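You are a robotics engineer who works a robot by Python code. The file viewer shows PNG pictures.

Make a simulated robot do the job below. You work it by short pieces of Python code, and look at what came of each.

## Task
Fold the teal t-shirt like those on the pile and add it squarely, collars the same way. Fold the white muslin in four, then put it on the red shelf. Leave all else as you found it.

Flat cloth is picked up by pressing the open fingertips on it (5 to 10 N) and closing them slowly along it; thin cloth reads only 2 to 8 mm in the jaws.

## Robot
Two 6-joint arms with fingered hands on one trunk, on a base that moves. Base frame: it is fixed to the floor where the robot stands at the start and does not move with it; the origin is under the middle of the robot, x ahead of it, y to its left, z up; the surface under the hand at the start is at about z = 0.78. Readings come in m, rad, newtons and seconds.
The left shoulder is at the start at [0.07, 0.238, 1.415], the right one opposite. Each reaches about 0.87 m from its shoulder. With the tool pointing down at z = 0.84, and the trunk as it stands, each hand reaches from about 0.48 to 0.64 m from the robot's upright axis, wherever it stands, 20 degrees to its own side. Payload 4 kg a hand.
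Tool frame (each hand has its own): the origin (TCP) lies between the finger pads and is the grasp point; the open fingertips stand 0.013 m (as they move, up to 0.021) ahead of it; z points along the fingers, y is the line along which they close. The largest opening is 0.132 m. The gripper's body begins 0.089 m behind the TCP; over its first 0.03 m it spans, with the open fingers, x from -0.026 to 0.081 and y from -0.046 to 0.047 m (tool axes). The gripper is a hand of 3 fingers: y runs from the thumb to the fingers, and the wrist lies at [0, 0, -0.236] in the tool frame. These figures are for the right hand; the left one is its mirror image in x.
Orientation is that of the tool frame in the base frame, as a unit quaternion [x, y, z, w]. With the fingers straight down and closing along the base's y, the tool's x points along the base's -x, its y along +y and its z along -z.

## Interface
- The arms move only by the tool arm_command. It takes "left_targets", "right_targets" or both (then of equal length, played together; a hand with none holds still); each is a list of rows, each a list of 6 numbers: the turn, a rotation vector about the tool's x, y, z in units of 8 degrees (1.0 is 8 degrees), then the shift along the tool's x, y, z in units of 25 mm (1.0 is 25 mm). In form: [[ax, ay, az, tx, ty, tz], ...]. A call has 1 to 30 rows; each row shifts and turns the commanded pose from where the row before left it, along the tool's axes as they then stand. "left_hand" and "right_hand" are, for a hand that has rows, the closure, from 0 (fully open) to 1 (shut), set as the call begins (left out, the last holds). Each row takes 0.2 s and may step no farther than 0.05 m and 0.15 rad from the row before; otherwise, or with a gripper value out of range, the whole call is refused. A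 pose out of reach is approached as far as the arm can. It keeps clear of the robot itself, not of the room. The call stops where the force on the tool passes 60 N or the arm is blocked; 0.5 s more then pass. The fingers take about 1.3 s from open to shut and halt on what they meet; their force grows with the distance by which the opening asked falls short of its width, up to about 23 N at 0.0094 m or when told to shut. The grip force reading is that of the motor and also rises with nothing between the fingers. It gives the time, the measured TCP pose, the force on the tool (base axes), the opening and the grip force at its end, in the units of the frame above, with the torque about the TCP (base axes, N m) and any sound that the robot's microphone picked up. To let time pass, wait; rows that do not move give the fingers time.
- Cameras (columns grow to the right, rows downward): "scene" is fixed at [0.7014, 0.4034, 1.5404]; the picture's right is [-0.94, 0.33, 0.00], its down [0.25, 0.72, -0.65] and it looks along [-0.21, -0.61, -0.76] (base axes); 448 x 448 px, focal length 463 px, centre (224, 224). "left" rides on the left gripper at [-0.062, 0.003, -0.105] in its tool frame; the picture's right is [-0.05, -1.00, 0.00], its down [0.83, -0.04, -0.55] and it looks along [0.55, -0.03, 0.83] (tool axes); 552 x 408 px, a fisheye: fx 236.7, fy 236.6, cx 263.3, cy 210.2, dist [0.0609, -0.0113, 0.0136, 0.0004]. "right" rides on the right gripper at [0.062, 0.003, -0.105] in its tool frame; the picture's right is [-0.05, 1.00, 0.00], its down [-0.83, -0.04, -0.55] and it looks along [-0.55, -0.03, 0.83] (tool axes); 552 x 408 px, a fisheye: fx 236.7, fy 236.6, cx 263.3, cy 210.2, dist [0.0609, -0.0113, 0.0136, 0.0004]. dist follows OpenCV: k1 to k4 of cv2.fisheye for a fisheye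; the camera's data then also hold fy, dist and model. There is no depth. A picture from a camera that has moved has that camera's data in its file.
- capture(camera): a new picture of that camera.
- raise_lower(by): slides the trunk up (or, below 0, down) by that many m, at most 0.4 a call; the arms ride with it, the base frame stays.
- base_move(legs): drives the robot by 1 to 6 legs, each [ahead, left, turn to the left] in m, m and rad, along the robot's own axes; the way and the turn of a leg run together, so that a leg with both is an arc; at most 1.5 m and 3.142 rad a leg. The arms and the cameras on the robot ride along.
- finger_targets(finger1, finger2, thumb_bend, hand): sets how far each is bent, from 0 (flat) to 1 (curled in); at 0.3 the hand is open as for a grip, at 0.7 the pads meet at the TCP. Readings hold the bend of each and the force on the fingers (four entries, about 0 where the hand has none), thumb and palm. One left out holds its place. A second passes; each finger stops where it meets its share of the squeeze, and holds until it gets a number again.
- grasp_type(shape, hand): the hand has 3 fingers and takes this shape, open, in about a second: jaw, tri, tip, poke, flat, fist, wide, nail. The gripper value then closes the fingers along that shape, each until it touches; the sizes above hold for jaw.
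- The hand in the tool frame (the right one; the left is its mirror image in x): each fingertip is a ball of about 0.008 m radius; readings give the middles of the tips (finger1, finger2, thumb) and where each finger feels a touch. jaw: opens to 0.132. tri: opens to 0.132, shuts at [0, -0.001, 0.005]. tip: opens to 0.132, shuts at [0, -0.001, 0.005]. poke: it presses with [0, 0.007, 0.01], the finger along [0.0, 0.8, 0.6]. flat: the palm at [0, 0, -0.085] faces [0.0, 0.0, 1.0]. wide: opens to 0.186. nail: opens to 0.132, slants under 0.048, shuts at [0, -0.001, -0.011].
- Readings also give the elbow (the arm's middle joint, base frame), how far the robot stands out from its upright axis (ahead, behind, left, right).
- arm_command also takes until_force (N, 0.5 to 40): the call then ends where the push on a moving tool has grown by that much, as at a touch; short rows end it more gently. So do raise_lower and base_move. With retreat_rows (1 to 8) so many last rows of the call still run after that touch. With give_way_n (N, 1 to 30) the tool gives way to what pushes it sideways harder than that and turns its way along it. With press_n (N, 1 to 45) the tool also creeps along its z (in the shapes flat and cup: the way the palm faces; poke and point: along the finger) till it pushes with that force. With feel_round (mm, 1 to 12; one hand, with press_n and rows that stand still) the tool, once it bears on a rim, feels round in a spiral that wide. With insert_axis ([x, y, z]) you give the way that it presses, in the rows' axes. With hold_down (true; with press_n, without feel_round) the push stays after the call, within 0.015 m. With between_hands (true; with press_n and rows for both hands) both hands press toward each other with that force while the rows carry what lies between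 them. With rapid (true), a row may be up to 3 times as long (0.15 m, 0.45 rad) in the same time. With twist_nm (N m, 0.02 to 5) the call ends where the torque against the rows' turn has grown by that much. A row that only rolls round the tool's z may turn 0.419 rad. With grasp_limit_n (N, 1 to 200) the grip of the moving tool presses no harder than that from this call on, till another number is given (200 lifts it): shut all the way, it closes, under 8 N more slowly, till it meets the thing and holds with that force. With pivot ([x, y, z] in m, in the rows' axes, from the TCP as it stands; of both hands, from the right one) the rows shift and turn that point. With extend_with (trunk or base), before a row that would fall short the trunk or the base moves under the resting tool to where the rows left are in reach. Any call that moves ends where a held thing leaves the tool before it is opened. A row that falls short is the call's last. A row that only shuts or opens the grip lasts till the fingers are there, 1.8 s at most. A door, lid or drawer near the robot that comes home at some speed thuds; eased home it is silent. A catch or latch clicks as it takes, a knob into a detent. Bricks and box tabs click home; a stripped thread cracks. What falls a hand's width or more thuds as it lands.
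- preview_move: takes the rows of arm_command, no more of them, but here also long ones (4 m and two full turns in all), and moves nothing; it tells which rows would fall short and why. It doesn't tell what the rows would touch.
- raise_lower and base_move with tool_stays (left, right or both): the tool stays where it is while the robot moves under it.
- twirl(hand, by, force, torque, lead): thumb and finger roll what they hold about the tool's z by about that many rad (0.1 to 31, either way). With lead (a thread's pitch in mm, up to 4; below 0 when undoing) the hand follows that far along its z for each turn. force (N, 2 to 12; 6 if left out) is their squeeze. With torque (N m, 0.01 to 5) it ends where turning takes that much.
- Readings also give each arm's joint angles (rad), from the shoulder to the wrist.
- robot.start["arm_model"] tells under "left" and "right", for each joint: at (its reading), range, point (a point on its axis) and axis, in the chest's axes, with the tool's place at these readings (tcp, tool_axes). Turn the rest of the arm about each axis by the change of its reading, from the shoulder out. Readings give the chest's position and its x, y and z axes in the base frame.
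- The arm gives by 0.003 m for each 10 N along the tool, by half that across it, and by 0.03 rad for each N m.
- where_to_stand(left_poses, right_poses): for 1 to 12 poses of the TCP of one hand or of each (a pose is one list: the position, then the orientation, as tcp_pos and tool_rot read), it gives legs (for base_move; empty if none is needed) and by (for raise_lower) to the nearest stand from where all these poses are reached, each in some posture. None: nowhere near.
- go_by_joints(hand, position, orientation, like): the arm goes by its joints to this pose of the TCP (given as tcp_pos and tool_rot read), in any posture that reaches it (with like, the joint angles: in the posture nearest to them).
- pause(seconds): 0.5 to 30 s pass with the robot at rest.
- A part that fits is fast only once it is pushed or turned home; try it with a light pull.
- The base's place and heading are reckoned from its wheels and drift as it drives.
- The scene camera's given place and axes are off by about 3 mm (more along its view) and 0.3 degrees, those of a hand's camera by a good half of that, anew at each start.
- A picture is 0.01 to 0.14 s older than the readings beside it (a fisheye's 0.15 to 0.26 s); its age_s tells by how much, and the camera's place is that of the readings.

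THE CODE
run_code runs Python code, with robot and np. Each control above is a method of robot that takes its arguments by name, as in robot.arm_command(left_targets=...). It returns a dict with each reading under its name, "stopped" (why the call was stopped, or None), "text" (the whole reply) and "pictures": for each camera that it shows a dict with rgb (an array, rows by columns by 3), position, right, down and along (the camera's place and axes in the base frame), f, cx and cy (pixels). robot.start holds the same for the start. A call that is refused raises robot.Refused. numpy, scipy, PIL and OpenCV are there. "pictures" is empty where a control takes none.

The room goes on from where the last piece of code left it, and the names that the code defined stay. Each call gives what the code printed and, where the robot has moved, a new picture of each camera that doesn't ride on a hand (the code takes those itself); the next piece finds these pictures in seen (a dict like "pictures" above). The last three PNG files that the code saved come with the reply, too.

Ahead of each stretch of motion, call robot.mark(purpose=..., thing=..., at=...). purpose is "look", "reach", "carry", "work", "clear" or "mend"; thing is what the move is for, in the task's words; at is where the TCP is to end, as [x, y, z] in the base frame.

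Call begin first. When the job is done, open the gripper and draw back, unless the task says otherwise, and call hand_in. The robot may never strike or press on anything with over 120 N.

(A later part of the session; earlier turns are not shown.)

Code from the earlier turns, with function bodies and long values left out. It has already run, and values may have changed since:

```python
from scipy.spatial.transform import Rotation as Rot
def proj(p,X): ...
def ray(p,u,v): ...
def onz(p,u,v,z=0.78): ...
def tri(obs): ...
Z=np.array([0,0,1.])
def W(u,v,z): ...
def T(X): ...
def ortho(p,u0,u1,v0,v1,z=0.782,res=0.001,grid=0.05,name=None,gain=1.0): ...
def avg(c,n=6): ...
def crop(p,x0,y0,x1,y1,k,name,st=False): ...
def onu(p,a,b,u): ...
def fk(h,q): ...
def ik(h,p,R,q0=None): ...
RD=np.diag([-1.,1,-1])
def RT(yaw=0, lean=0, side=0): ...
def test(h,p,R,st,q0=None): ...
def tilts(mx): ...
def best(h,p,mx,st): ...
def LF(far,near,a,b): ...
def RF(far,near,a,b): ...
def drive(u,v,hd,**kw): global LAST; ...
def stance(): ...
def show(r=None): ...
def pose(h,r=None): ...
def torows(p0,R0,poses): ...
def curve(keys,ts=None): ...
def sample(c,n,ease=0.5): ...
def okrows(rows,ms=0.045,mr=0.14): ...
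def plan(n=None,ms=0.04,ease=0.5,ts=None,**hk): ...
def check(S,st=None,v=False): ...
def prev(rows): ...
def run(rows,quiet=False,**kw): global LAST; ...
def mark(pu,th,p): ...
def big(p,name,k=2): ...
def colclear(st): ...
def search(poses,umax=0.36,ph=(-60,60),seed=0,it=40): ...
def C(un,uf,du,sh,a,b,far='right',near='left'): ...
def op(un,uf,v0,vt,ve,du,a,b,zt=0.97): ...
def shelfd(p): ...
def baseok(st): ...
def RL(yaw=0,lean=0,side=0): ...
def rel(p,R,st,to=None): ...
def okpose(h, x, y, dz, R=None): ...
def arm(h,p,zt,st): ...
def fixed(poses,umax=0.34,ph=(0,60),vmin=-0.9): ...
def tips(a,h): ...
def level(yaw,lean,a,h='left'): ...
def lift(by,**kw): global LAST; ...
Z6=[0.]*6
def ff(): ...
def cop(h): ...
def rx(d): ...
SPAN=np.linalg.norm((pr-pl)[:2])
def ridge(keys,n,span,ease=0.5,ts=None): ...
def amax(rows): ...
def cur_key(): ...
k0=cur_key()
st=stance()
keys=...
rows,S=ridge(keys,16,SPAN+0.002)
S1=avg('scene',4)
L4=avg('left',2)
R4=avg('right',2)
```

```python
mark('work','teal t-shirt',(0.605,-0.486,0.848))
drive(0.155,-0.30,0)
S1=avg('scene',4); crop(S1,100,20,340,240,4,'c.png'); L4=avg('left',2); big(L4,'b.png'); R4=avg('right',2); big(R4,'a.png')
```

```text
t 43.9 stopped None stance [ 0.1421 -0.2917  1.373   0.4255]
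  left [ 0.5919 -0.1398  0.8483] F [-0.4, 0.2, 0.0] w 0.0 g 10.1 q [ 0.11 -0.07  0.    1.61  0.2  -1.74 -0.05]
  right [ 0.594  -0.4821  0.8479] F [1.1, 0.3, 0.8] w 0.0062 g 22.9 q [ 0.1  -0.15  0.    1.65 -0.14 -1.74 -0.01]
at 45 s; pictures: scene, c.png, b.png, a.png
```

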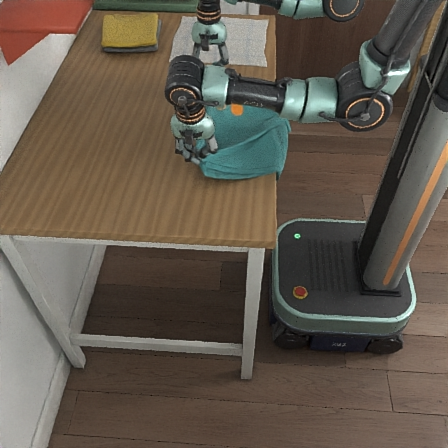

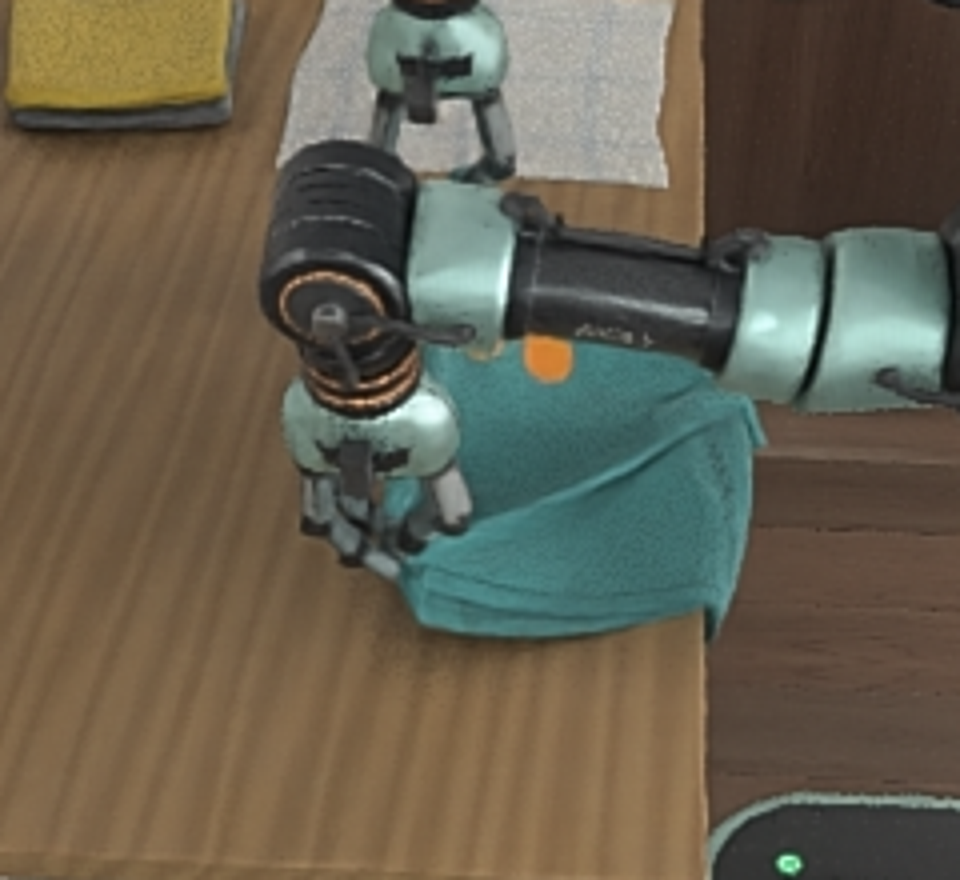

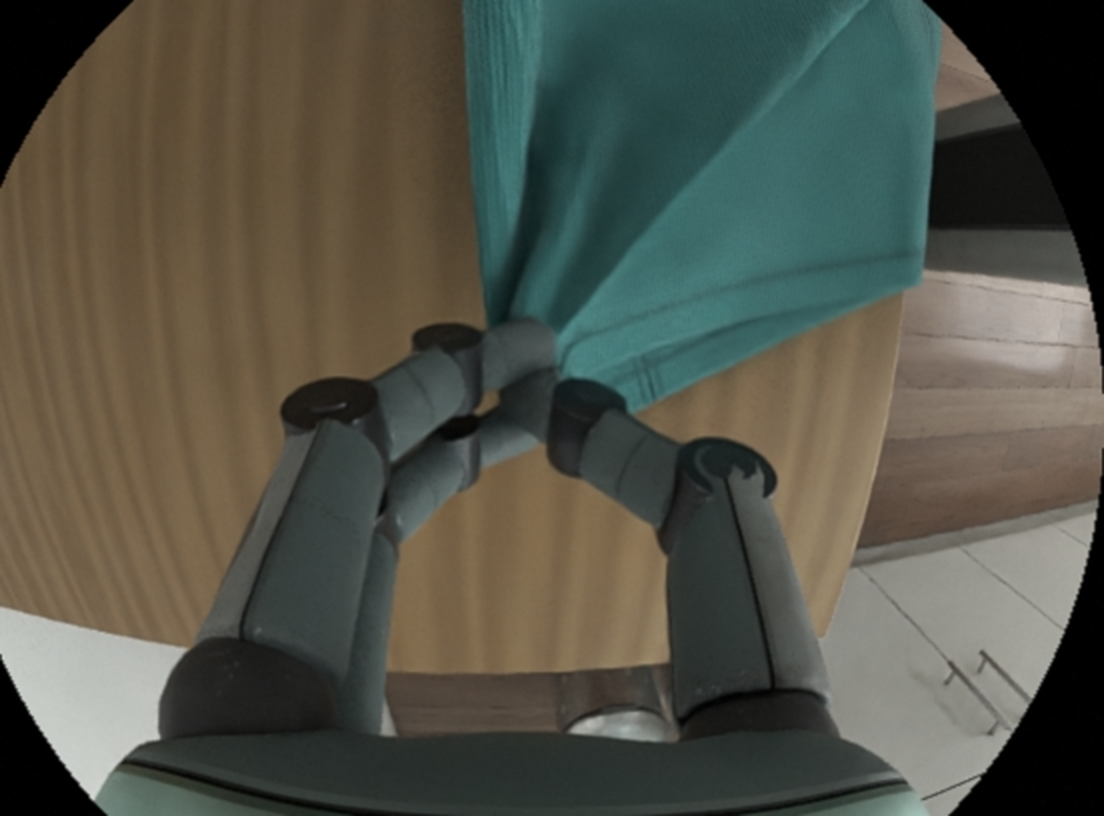

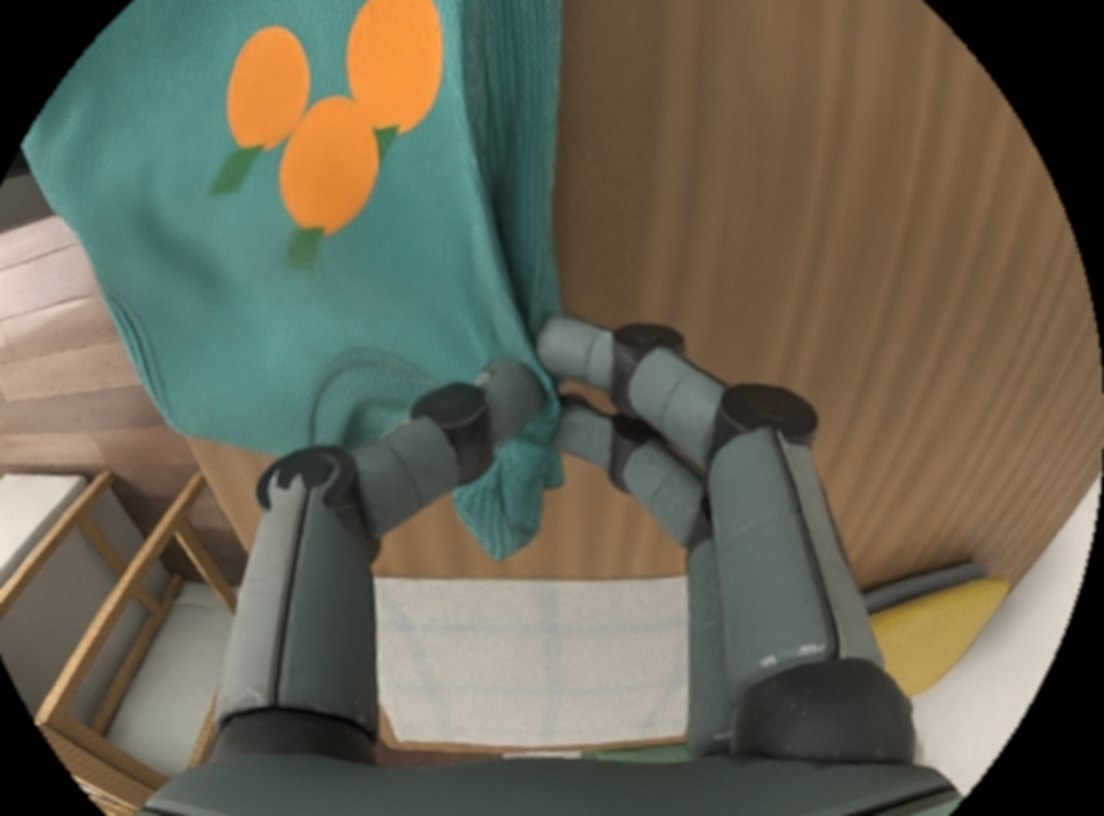

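```python
k0=cur_key(); print(np.round(k0,2)); st=stance()
keys=[k0,[0.67,-0.311,0.818,-90,-8,15,0,0,0,0],[0.722,-0.311,0.805,-90,-10,15,0,0,0,0]]
rows,S=ridge(keys,9,SPAN+0.002); check(S); prev(rows)
mark('work','teal t-shirt',S['right'][-1][0]); run(rows)
S1=avg('scene',4); crop(S1,80,20,320,240,4,'c.png'); L4=avg('left',2); big(L4,'b.png'); R4=avg('right',2); big(R4,'a.png')
```

```text
[  0.59  -0.31   0.85 -89.65  -5.19  15.12   0.15  -0.04  -0.16  -0.03]
left n 9 min margin 0.004 reach 0.012 q1 -0.08 q5 1.70 shelf wrist 0.269 elbow 0.507
right n 9 min margin 0.019 reach 0.027 q1 -0.12 q5 1.71 shelf wrist 0.150 elbow 0.461
every row is in reach
left fingertips at the last pose, as now bent (base frame): [[0.604, -0.421, 0.804], [0.617, -0.402, 0.799], [0.608, -0.41, 0.803]]
right fingertips at the last pose, as now bent (base frame): [[0.49, -0.718, 0.8], [0.481, -0.741, 0.8], [0.471, -0.723, 0.804]]
t 47.5 stopped None stance [ 0.142  -0.2917  1.373   0.4255]
  left [ 0.7223 -0.1397  0.8043] F [-0.2, -0.1, 0.3] w 0.0 g 9.8 q [ 0.65 -0.04  0.    0.69  0.23 -1.38 -0.21]
  right [ 0.7221 -0.482   0.8052] F [0.9, -0.2, 0.9] w 0.0062 g 22.8 q [ 0.57 -0.09  0.    0.85 -0.07 -1.42  0.06]
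at 48 s; pictures: scene, c.png, b.png, a.png
```

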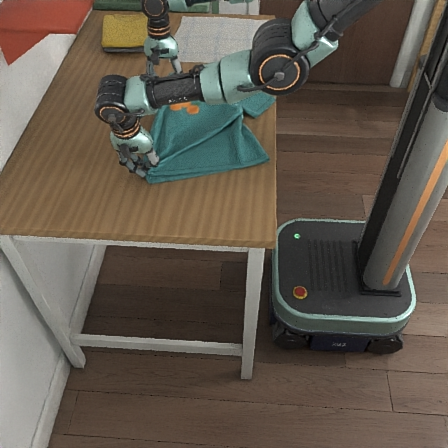

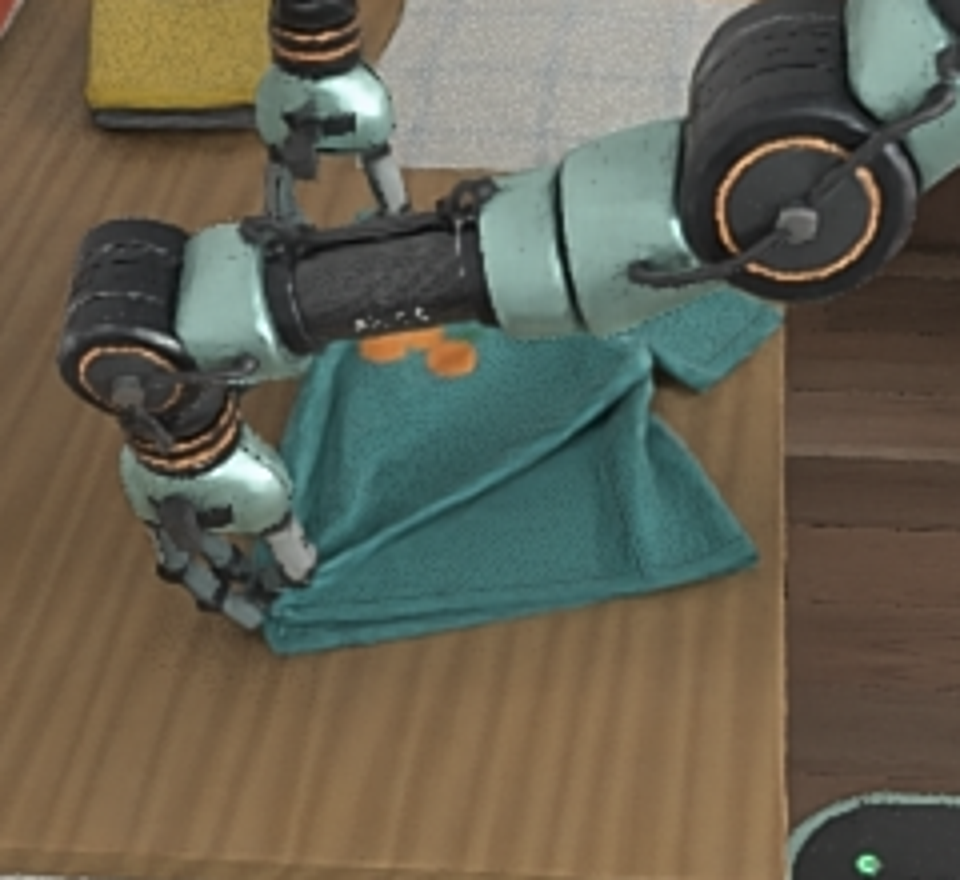

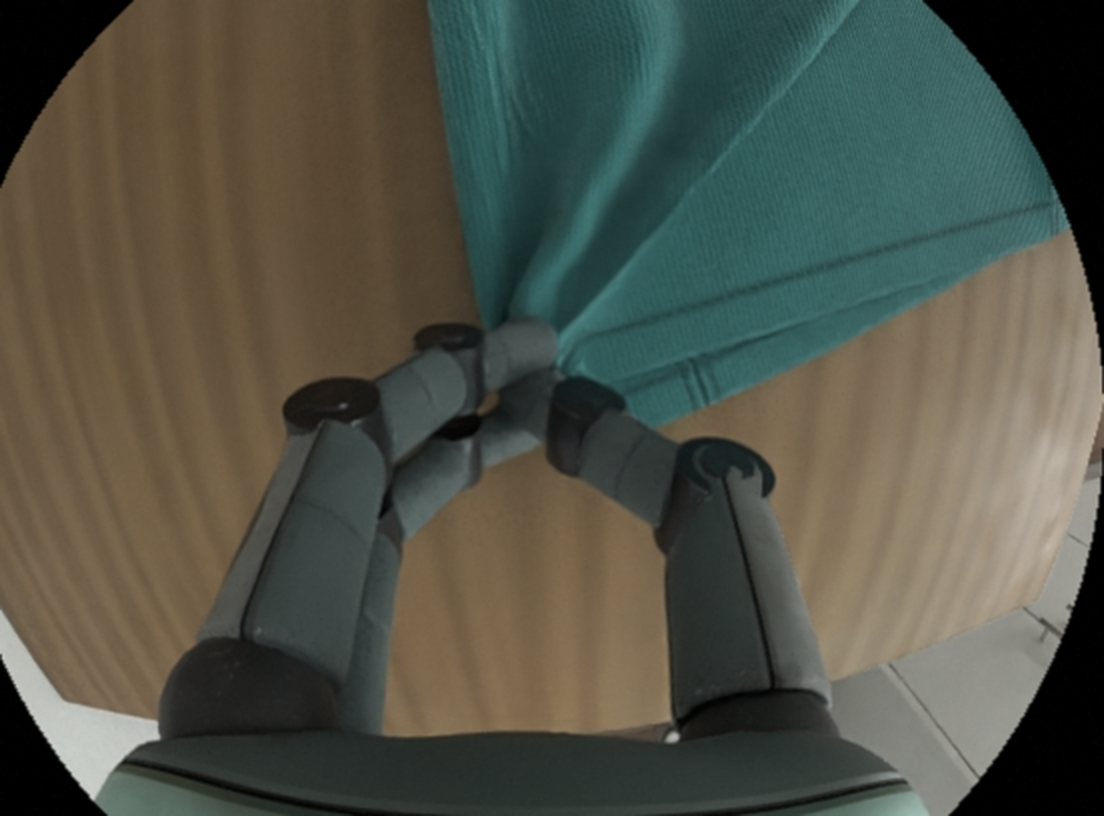

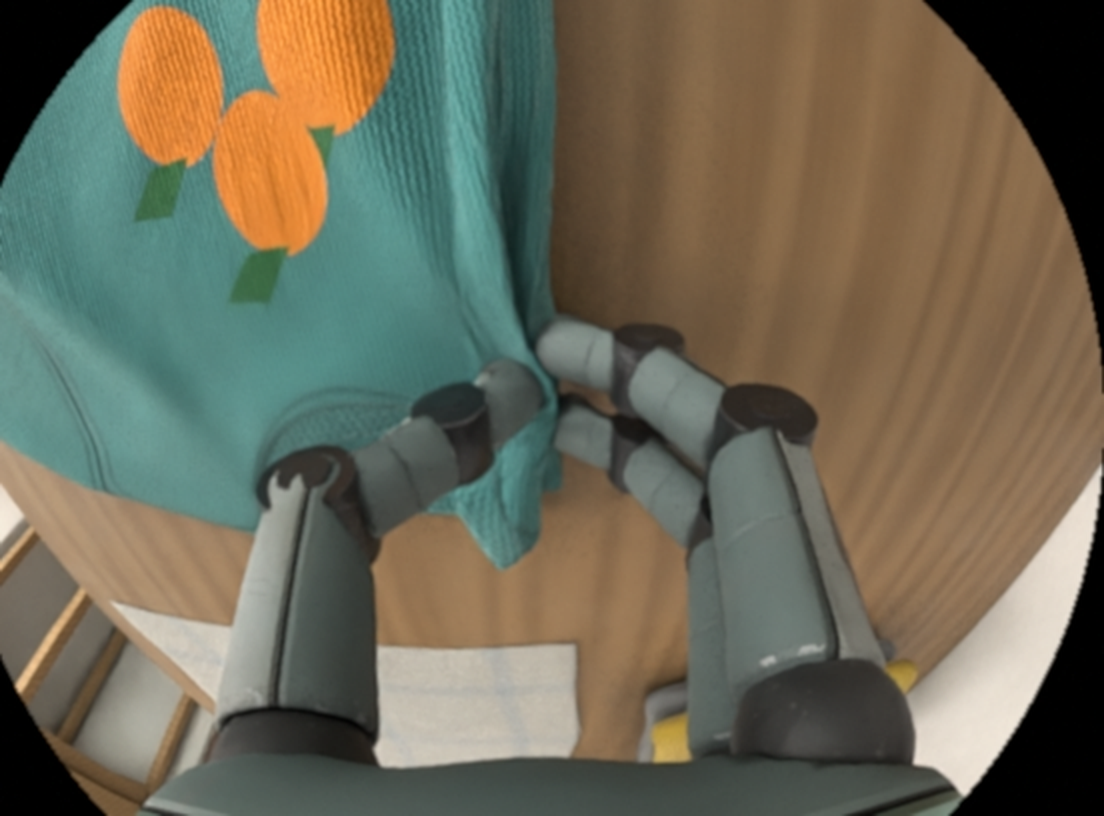

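```python
pl,Rl=pose('left'); pr,Rr=pose('right')
mark('clear','teal t-shirt',pr+[0.005,0,0.02])
rows,S=plan(n=3,ease=0,right=[(pr+[0.008,0,0.004],Rr)],left=[(pl+[0.006,0,0.004],Rl)])
run(rows,left_hand=0.6,right_hand=0.6)
mark('reach','teal t-shirt',(0.60,-0.49,0.90))
rows,S=plan(ms=0.03,right=[(pr+[0.0,0,0.05],Rr),((0.60,-0.49,0.90),RL(-90))],left=[(pl+[-0.002,0,0.05],Rl),((0.60,-0.10,0.90),RL(-90))]); check(S)
run(rows)
S1=avg('scene',8); crop(S1,80,20,320,240,4,'c.png'); L4=avg('left',3); R4=avg('right',3)
a=ortho(R4,0.38,0.80,-0.62,-0.05,z=0.786,res=0.0007);b=ortho(L4,0.38,0.80,-0.62,-0.05,z=0.786,res=0.0007)
a.save('a.png');b.save('b.png')
```

```text
t 49.2 stopped None stance [ 0.1421 -0.2917  1.373   0.4255]
  left [ 0.7284 -0.1395  0.8087] F [0.3, 0.5, 0.0] w 0.0512 g 0.0 q [ 0.68 -0.04  0.    0.66  0.23 -1.38 -0.21]
  right [ 0.7305 -0.4825  0.8087] F [1.1, -0.5, 1.0] w 0.0533 g 0.0 q [ 0.61 -0.08  0.    0.8  -0.07 -1.4   0.06]
right n 9 min margin 0.016 reach 0.030 q1 -0.12 q5 1.89 shelf wrist 0.142 elbow 0.457
left n 9 min margin 0.001 reach 0.017 q1 -0.17 q5 1.88 shelf wrist 0.267 elbow 0.508
t 51.7 stopped None stance [ 0.142  -0.2917  1.373   0.4255]
  left [ 0.5999 -0.1005  0.9008] F [0.3, 0.5, 0.0] w 0.0515 g 0.0 q [ 0.15 -0.16  0.    1.75 -0.17 -1.9  -0.04]
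  right [ 0.5997 -0.4892  0.8999] F [1.0, -0.3, 0.9] w 0.053 g 0.2 q [ 0.14 -0.14  0.    1.77 -0.14 -1.9  -0.02]
at 52 s; pictures: scene, c.png, a.png, b.png
```

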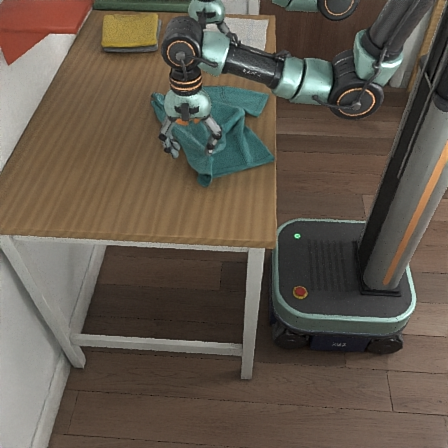

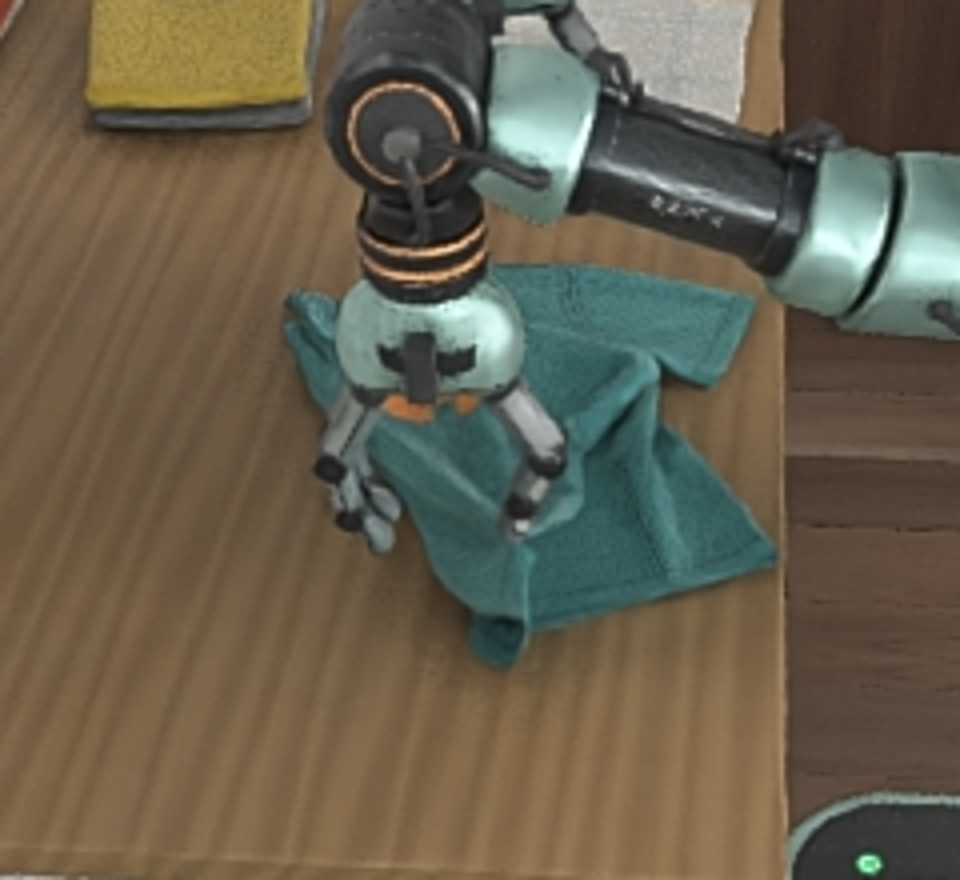

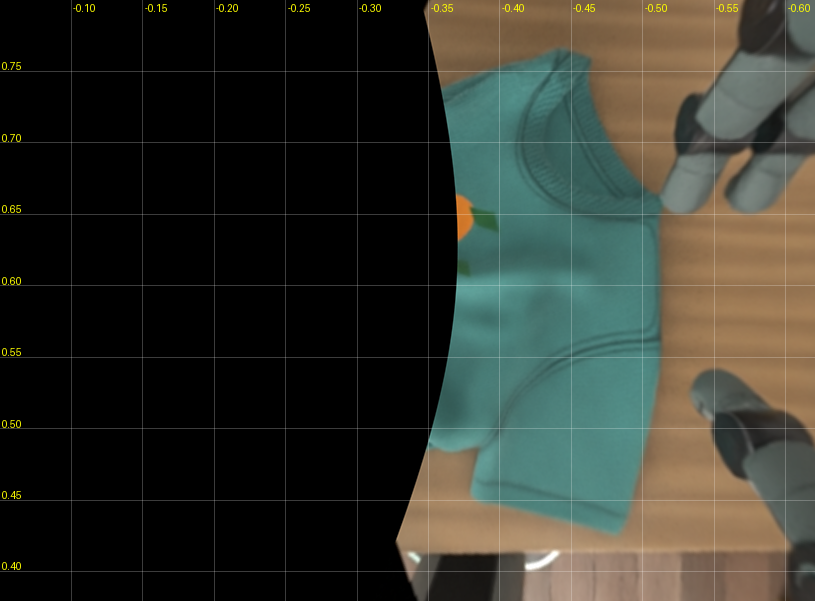

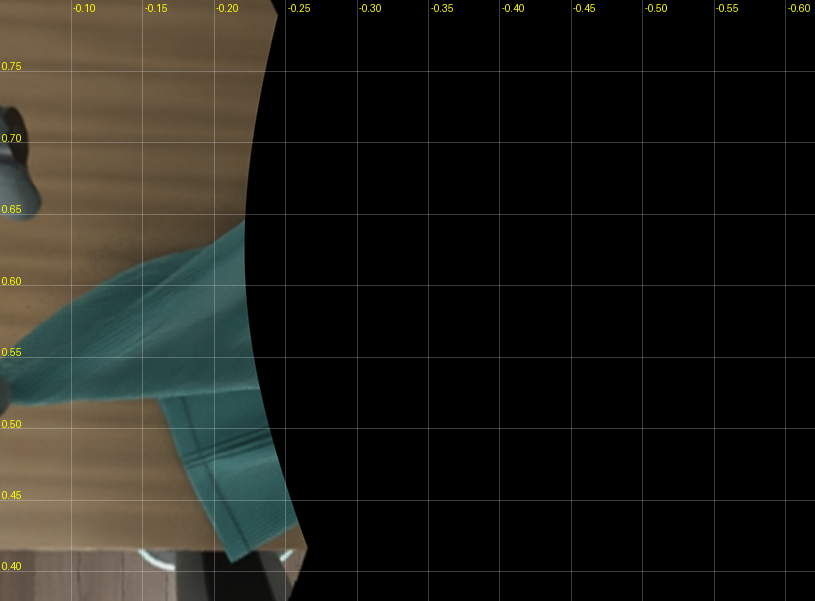

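```python
L4=avg('left',6); big(L4,'a.png'); crop(L4,250,100,480,300,5,'b.png'); S1=avg('scene',12); crop(S1,140,80,290,200,8,'c.png'); ff()
```

```text
left fingers [0.0, 0.1, 0.0, 0.0, 0.1, 0.0] tips [[-0.0117, 0.0337, 0.0056], [0.0121, 0.0336, 0.0067], [0.0001, -0.0344, 0.0042]] tipz [0.895  0.894  0.8968]
  right fingers [0.0, 0.1, 0.0, 0.0, 0.0, 0.0] tips [[0.0121, 0.036, 0.0047], [-0.0124, 0.035, 0.0053], [-0.0001, -0.0367, 0.004]] tipz [0.8953 0.8946 0.8958]
at 52 s; pictures: a.png, b.png, c.png
```

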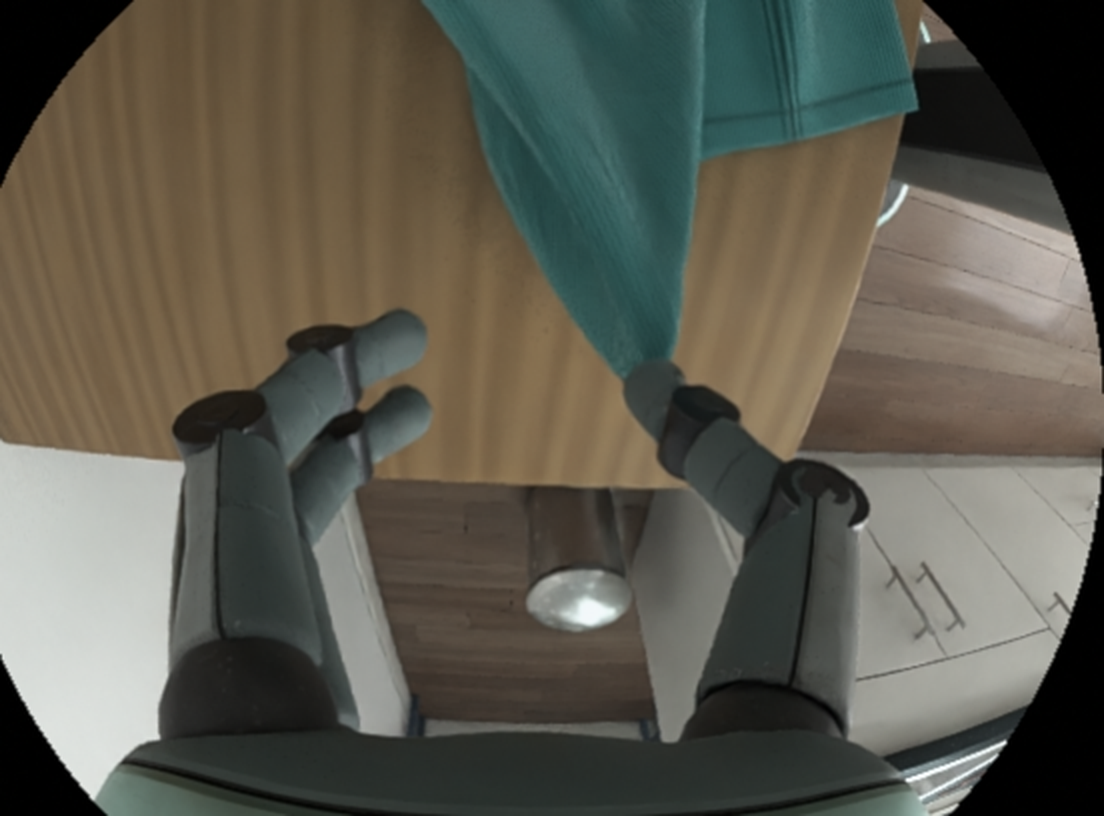

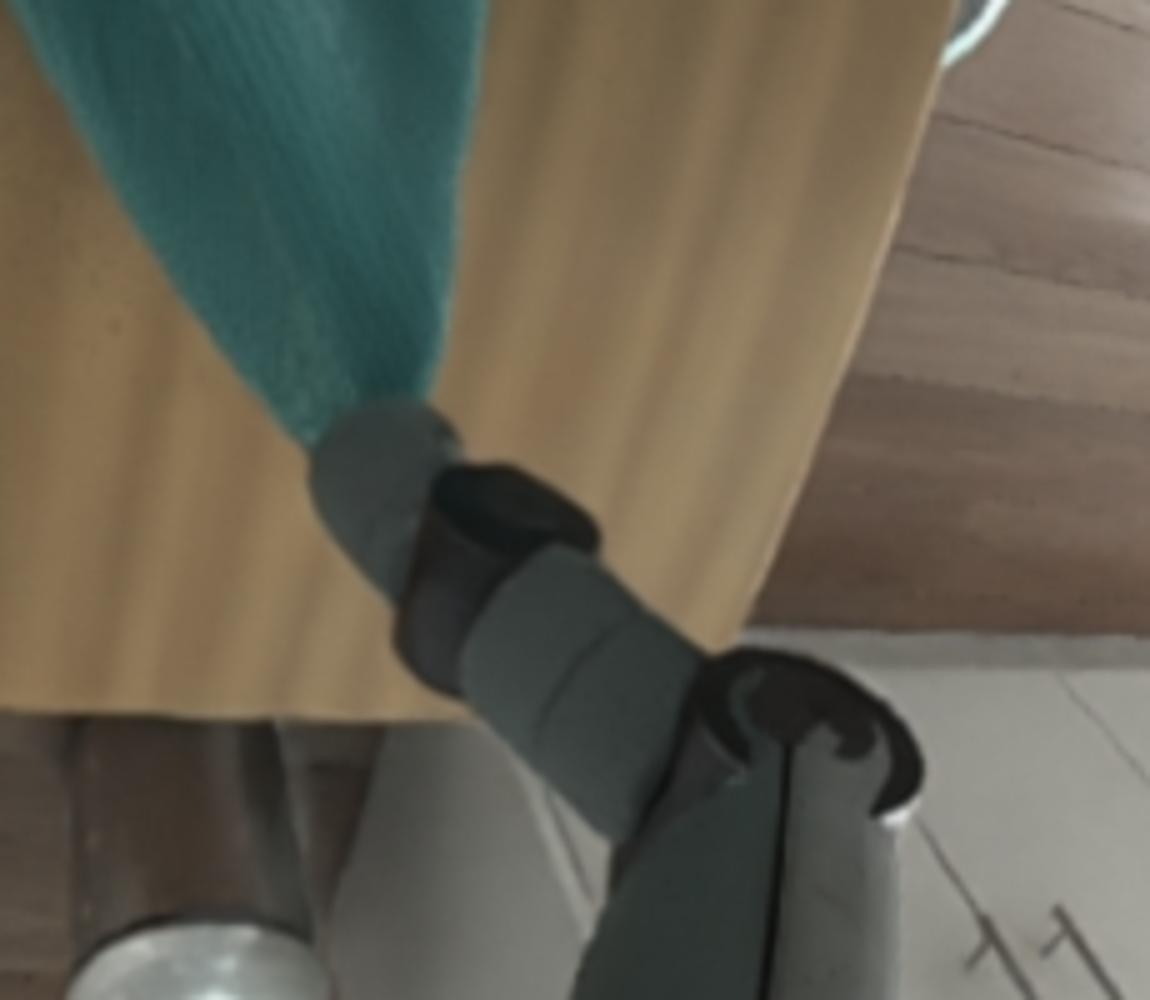

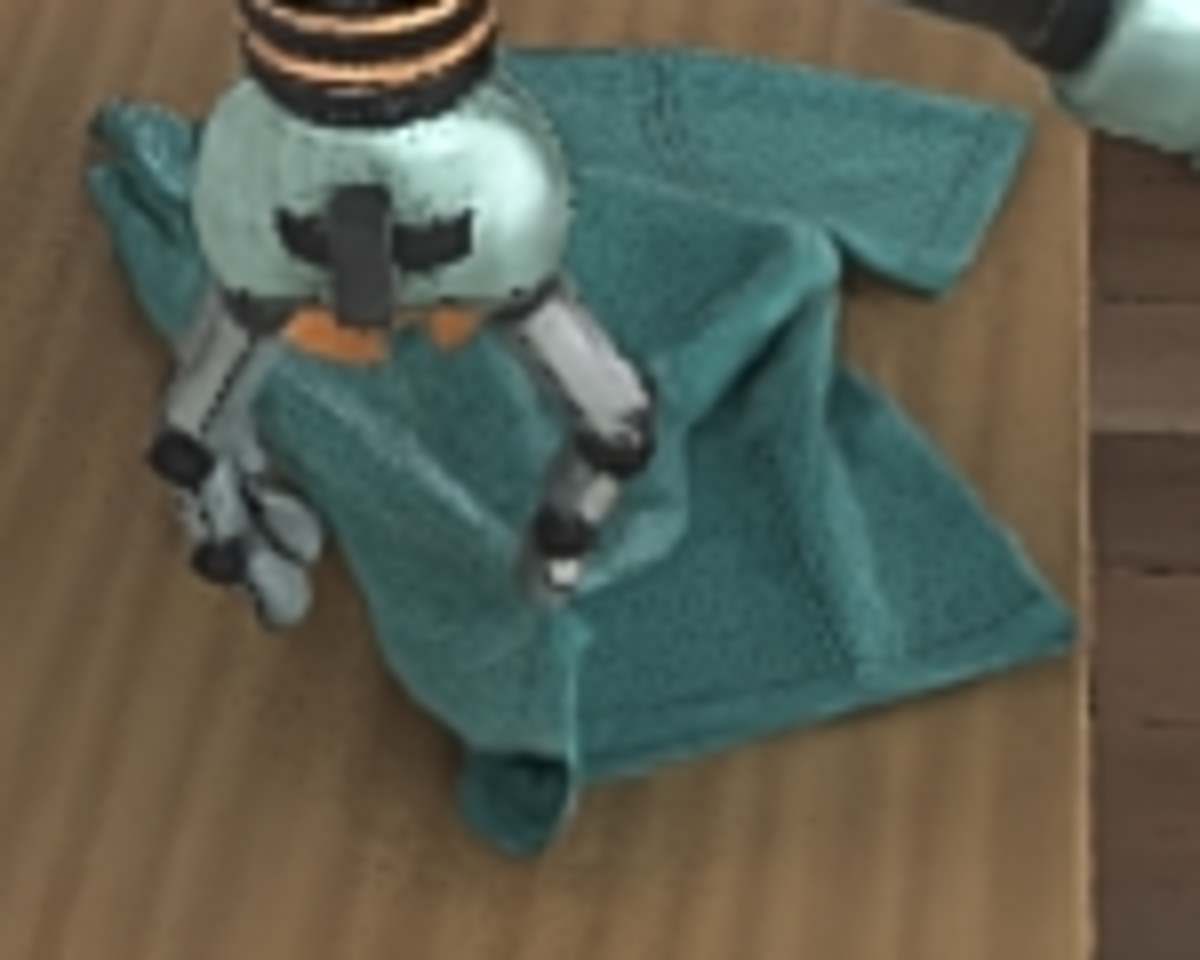

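```python
mark('mend','teal t-shirt',(0.72,-0.125,0.85))
rows,S=plan(ms=0.03,left=[((0.72,-0.125,0.85),RL(-90))]); check(S); run(rows,quiet=True)
run({'left':[Z6]},left_hand=0.0); ff()
L4=avg('left',3); big(L4,'a.png'); S1=avg('scene',6); crop(S1,110,60,300,210,6,'c.png')
```

```text
left n 6 min margin 0.000 reach 0.047 q1 -0.17 q5 1.86 shelf wrist 0.242 elbow 0.517
t 55.8 stopped None stance [ 0.1421 -0.2917  1.373   0.4255]
  left [ 0.7203 -0.125   0.8498] F [0.0, 0.7, 0.2] w 0.1311 g 0.1 q [ 0.55 -0.14  0.    1.02 -0.11 -1.57  0.06]
  right [ 0.5999 -0.4894  0.9003] F [1.1, -0.5, 0.6] w 0.053 g 0.1 q [ 0.14 -0.15  0.    1.77 -0.16 -1.9  -0.02]
  left fingers [0.0, 0.0, 0.0, 0.0, 0.0, 0.1] tips [[-0.0117, 0.0735, 0.0056], [0.0114, 0.0743, 0.0052], [0.0, -0.0757, 0.0037]] tipz [0.8443 0.8446 0.8461]
  right fingers [0.0, 0.1, 0.0, 0.0, 0.0, 0.0] tips [[0.0121, 0.036, 0.0047], [-0.0124, 0.035, 0.0053], [-0.0001, -0.0367, 0.004]] tipz [0.8957 0.8952 0.8962]
at 56 s; pictures: scene, a.png, c.png
```

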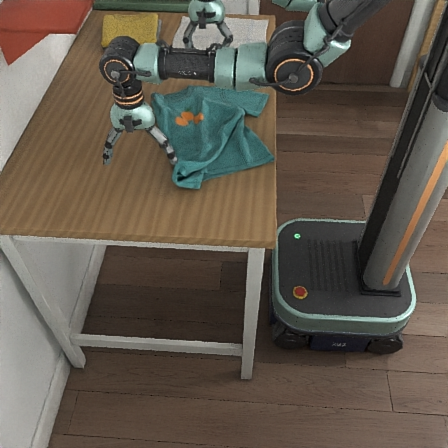

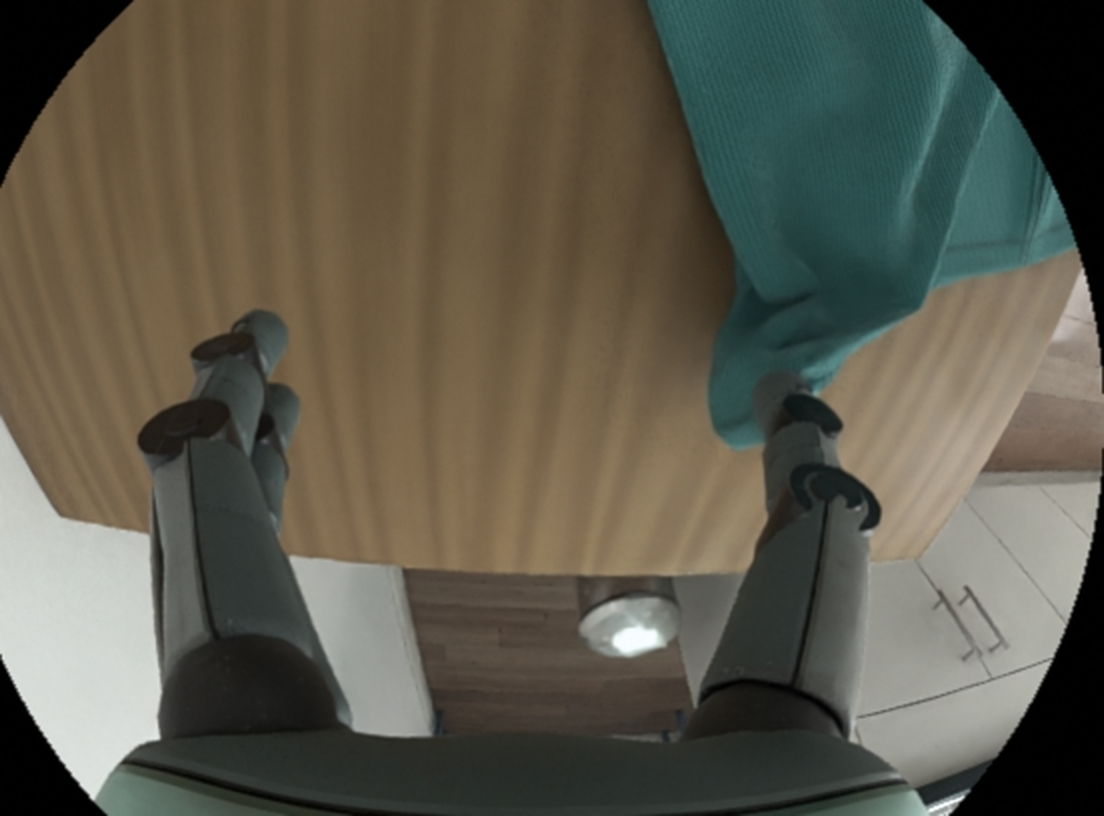

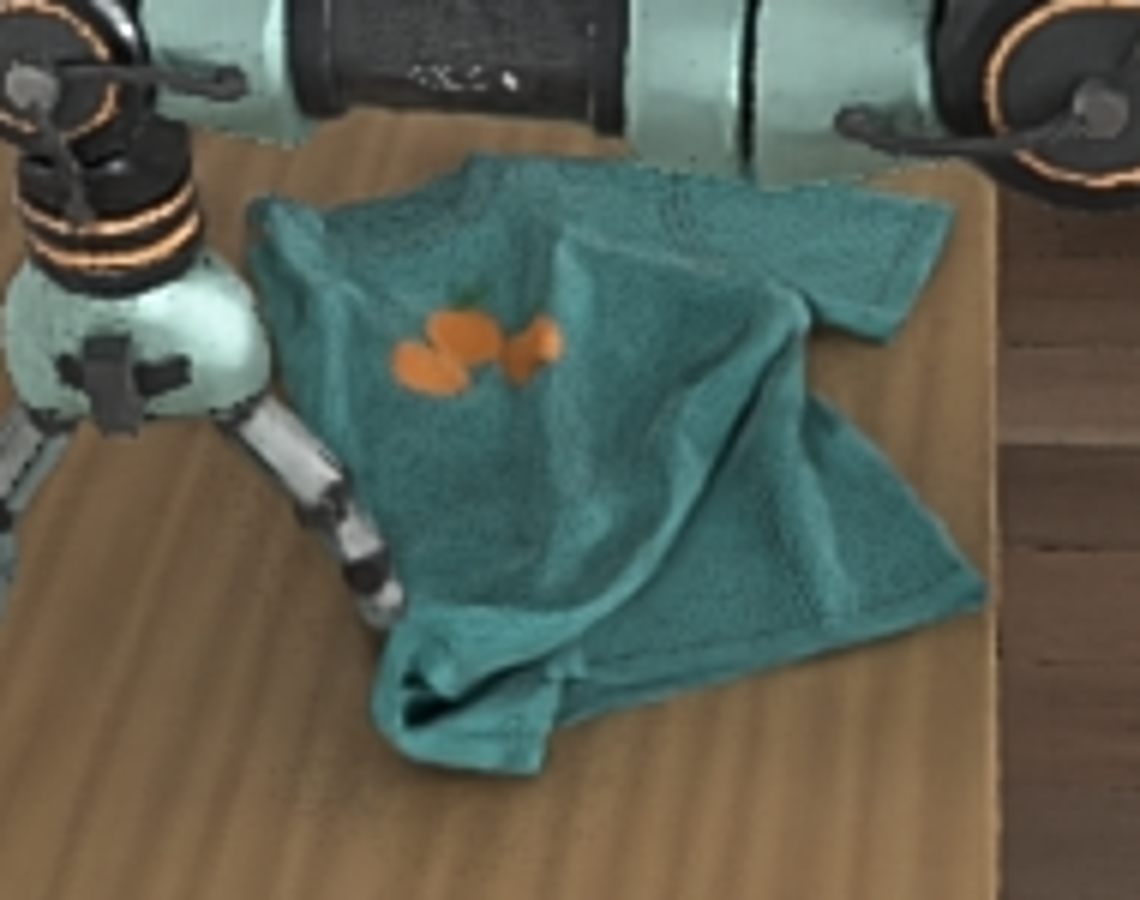

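```python
S1=avg('scene',16); R4=avg('right',3)
a=ortho(S1,0.38,0.80,-0.58,-0.05,z=0.787,res=0.0005,name='a.png');b=ortho(L4,0.38,0.80,-0.58,-0.05,z=0.787,res=0.0005,name='b.png'); ortho(R4,0.38,0.80,-0.58,-0.05,z=0.785,res=0.0005,name='c.png')
```

```text
at 56 s; pictures: a.png, b.png, c.png
```

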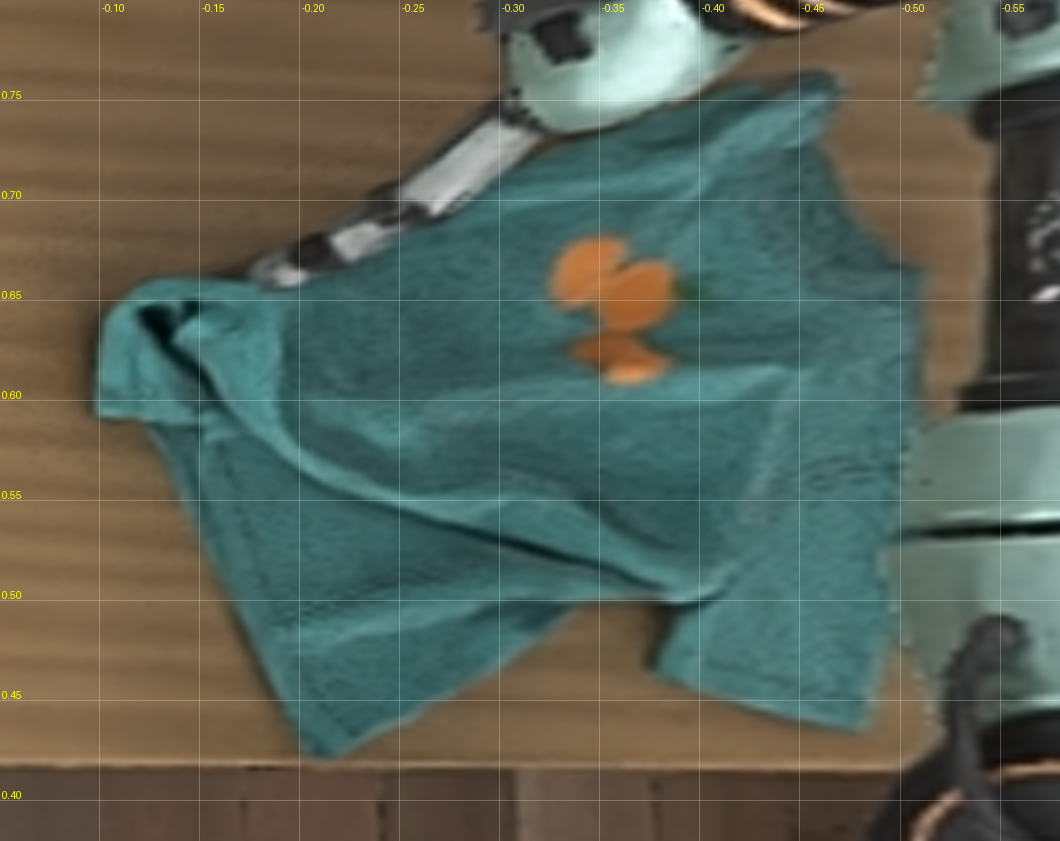

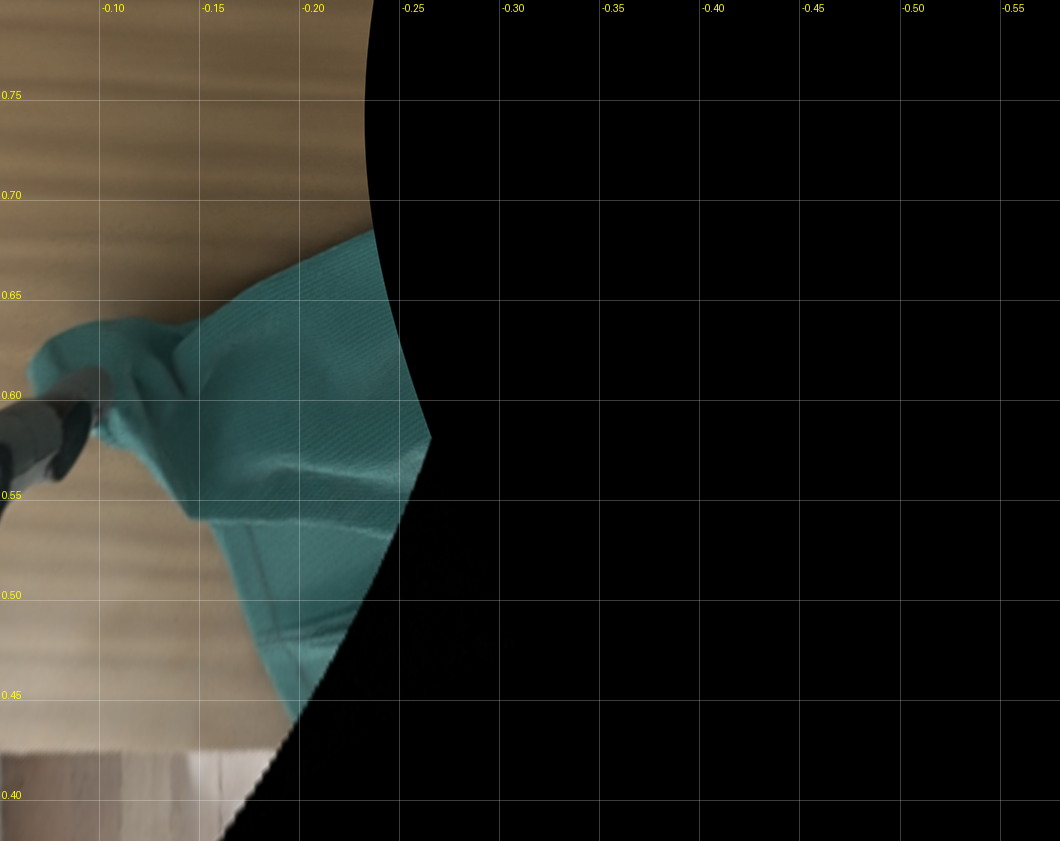

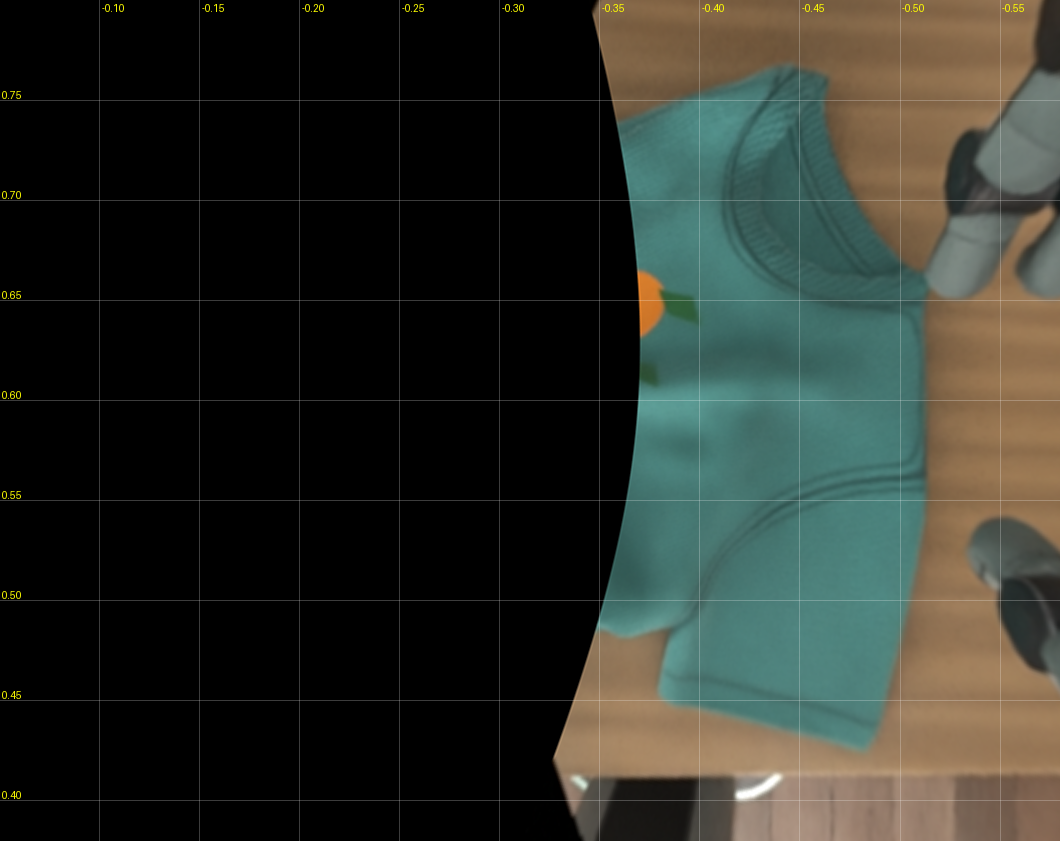

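```python
PL=np.array([0.485,-0.208,0.80]); PR=np.array([0.475,-0.470,0.797])
st2=np.array([-0.092,-0.339,1.373,0.])
for h,p in [('left',PL),('right',PR)]: print(h,{k:float(np.round(v,3)) for k,v in arm(h,p,-Z,st2).items() if k in('reach','in','q5')})
k={'left':[rel(PL+[0,0.012,0.055],RL(-80),st2)],'right':[rel(PR+[0,-0.012,0.058],RL(-95),st2)]}
rows,S=plan(**k); check(S); prev(rows)
mark('mend','teal t-shirt',PL+[0,0.012,0.055])
run(rows,left_hand=0.76,right_hand=0.66)
drive(*st2[[0,1,3]])
L4=avg('left',4); R4=avg('right',4); big(L4,'a.png')
ortho(L4,0.38,0.62,-0.35,-0.08,z=0.787,res=0.0003,grid=0.025,name='b.png'); ortho(R4,0.38,0.62,-0.57,-0.33,z=0.784,res=0.0003,grid=0.025,name='c.png')
```

```text
left {'reach': 0.018, 'q5': 1.326, 'in': 0.032}
right {'reach': 0.025, 'q5': 1.353, 'in': 0.023}
left n 5 min margin 0.019 reach 0.047 q1 -0.18 q5 1.55 shelf wrist 0.230 elbow 0.514
right n 5 min margin -0.001 reach 0.057 q1 -0.19 q5 1.85 shelf wrist 0.167 elbow 0.480
right hand would fall short: row 2, 3, 4, 5 (row 2: the arm would meet the robot's body; short by 0.016 m and 0.017 rad; another posture of the arm reaches the last pose; with extend_with the robot looks for a place from which the rows are in reach)
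left fingertips at the last pose, as now bent (base frame): [[0.674, -0.441, 0.851], [0.68, -0.417, 0.851], [0.531, -0.397, 0.851]]
right fingertips at the last pose, as now bent (base frame): [[0.522, -0.678, 0.85], [0.511, -0.7, 0.85], [0.454, -0.656, 0.851]]
t 56.6 stopped None stance [ 0.1421 -0.2917  1.373   0.4255]
  left [ 0.7198 -0.1318  0.8525] F [0.0, 0.4, 0.1] w 0.0977 g 0.0 q [ 0.54 -0.15  0.    1.04 -0.13 -1.58  0.14]
  right [ 0.6274 -0.4745  0.8892] F [0.5, -0.2, 1.0] w 0.0397 g 0.1 q [ 0.22 -0.17  0.    1.62 -0.18 -1.84  0.02]
t 59.1 stopped None stance [-0.0925 -0.3452  1.373   0.2536]
  left [ 0.484  -0.182   0.8523] F [0.2, 0.3, -0.1] w 0.0325 g 0.0 q [ 0.54 -0.15  0.    1.03 -0.13 -1.57  0.14]
  right [ 0.3912 -0.5239  0.8887] F [1.1, 0.0, 0.6] w 0.0443 g 0.1 q [ 0.22 -0.17  0.    1.62 -0.18 -1.84  0.02]
at 60 s; pictures: scene, a.png, b.png, c.png
```

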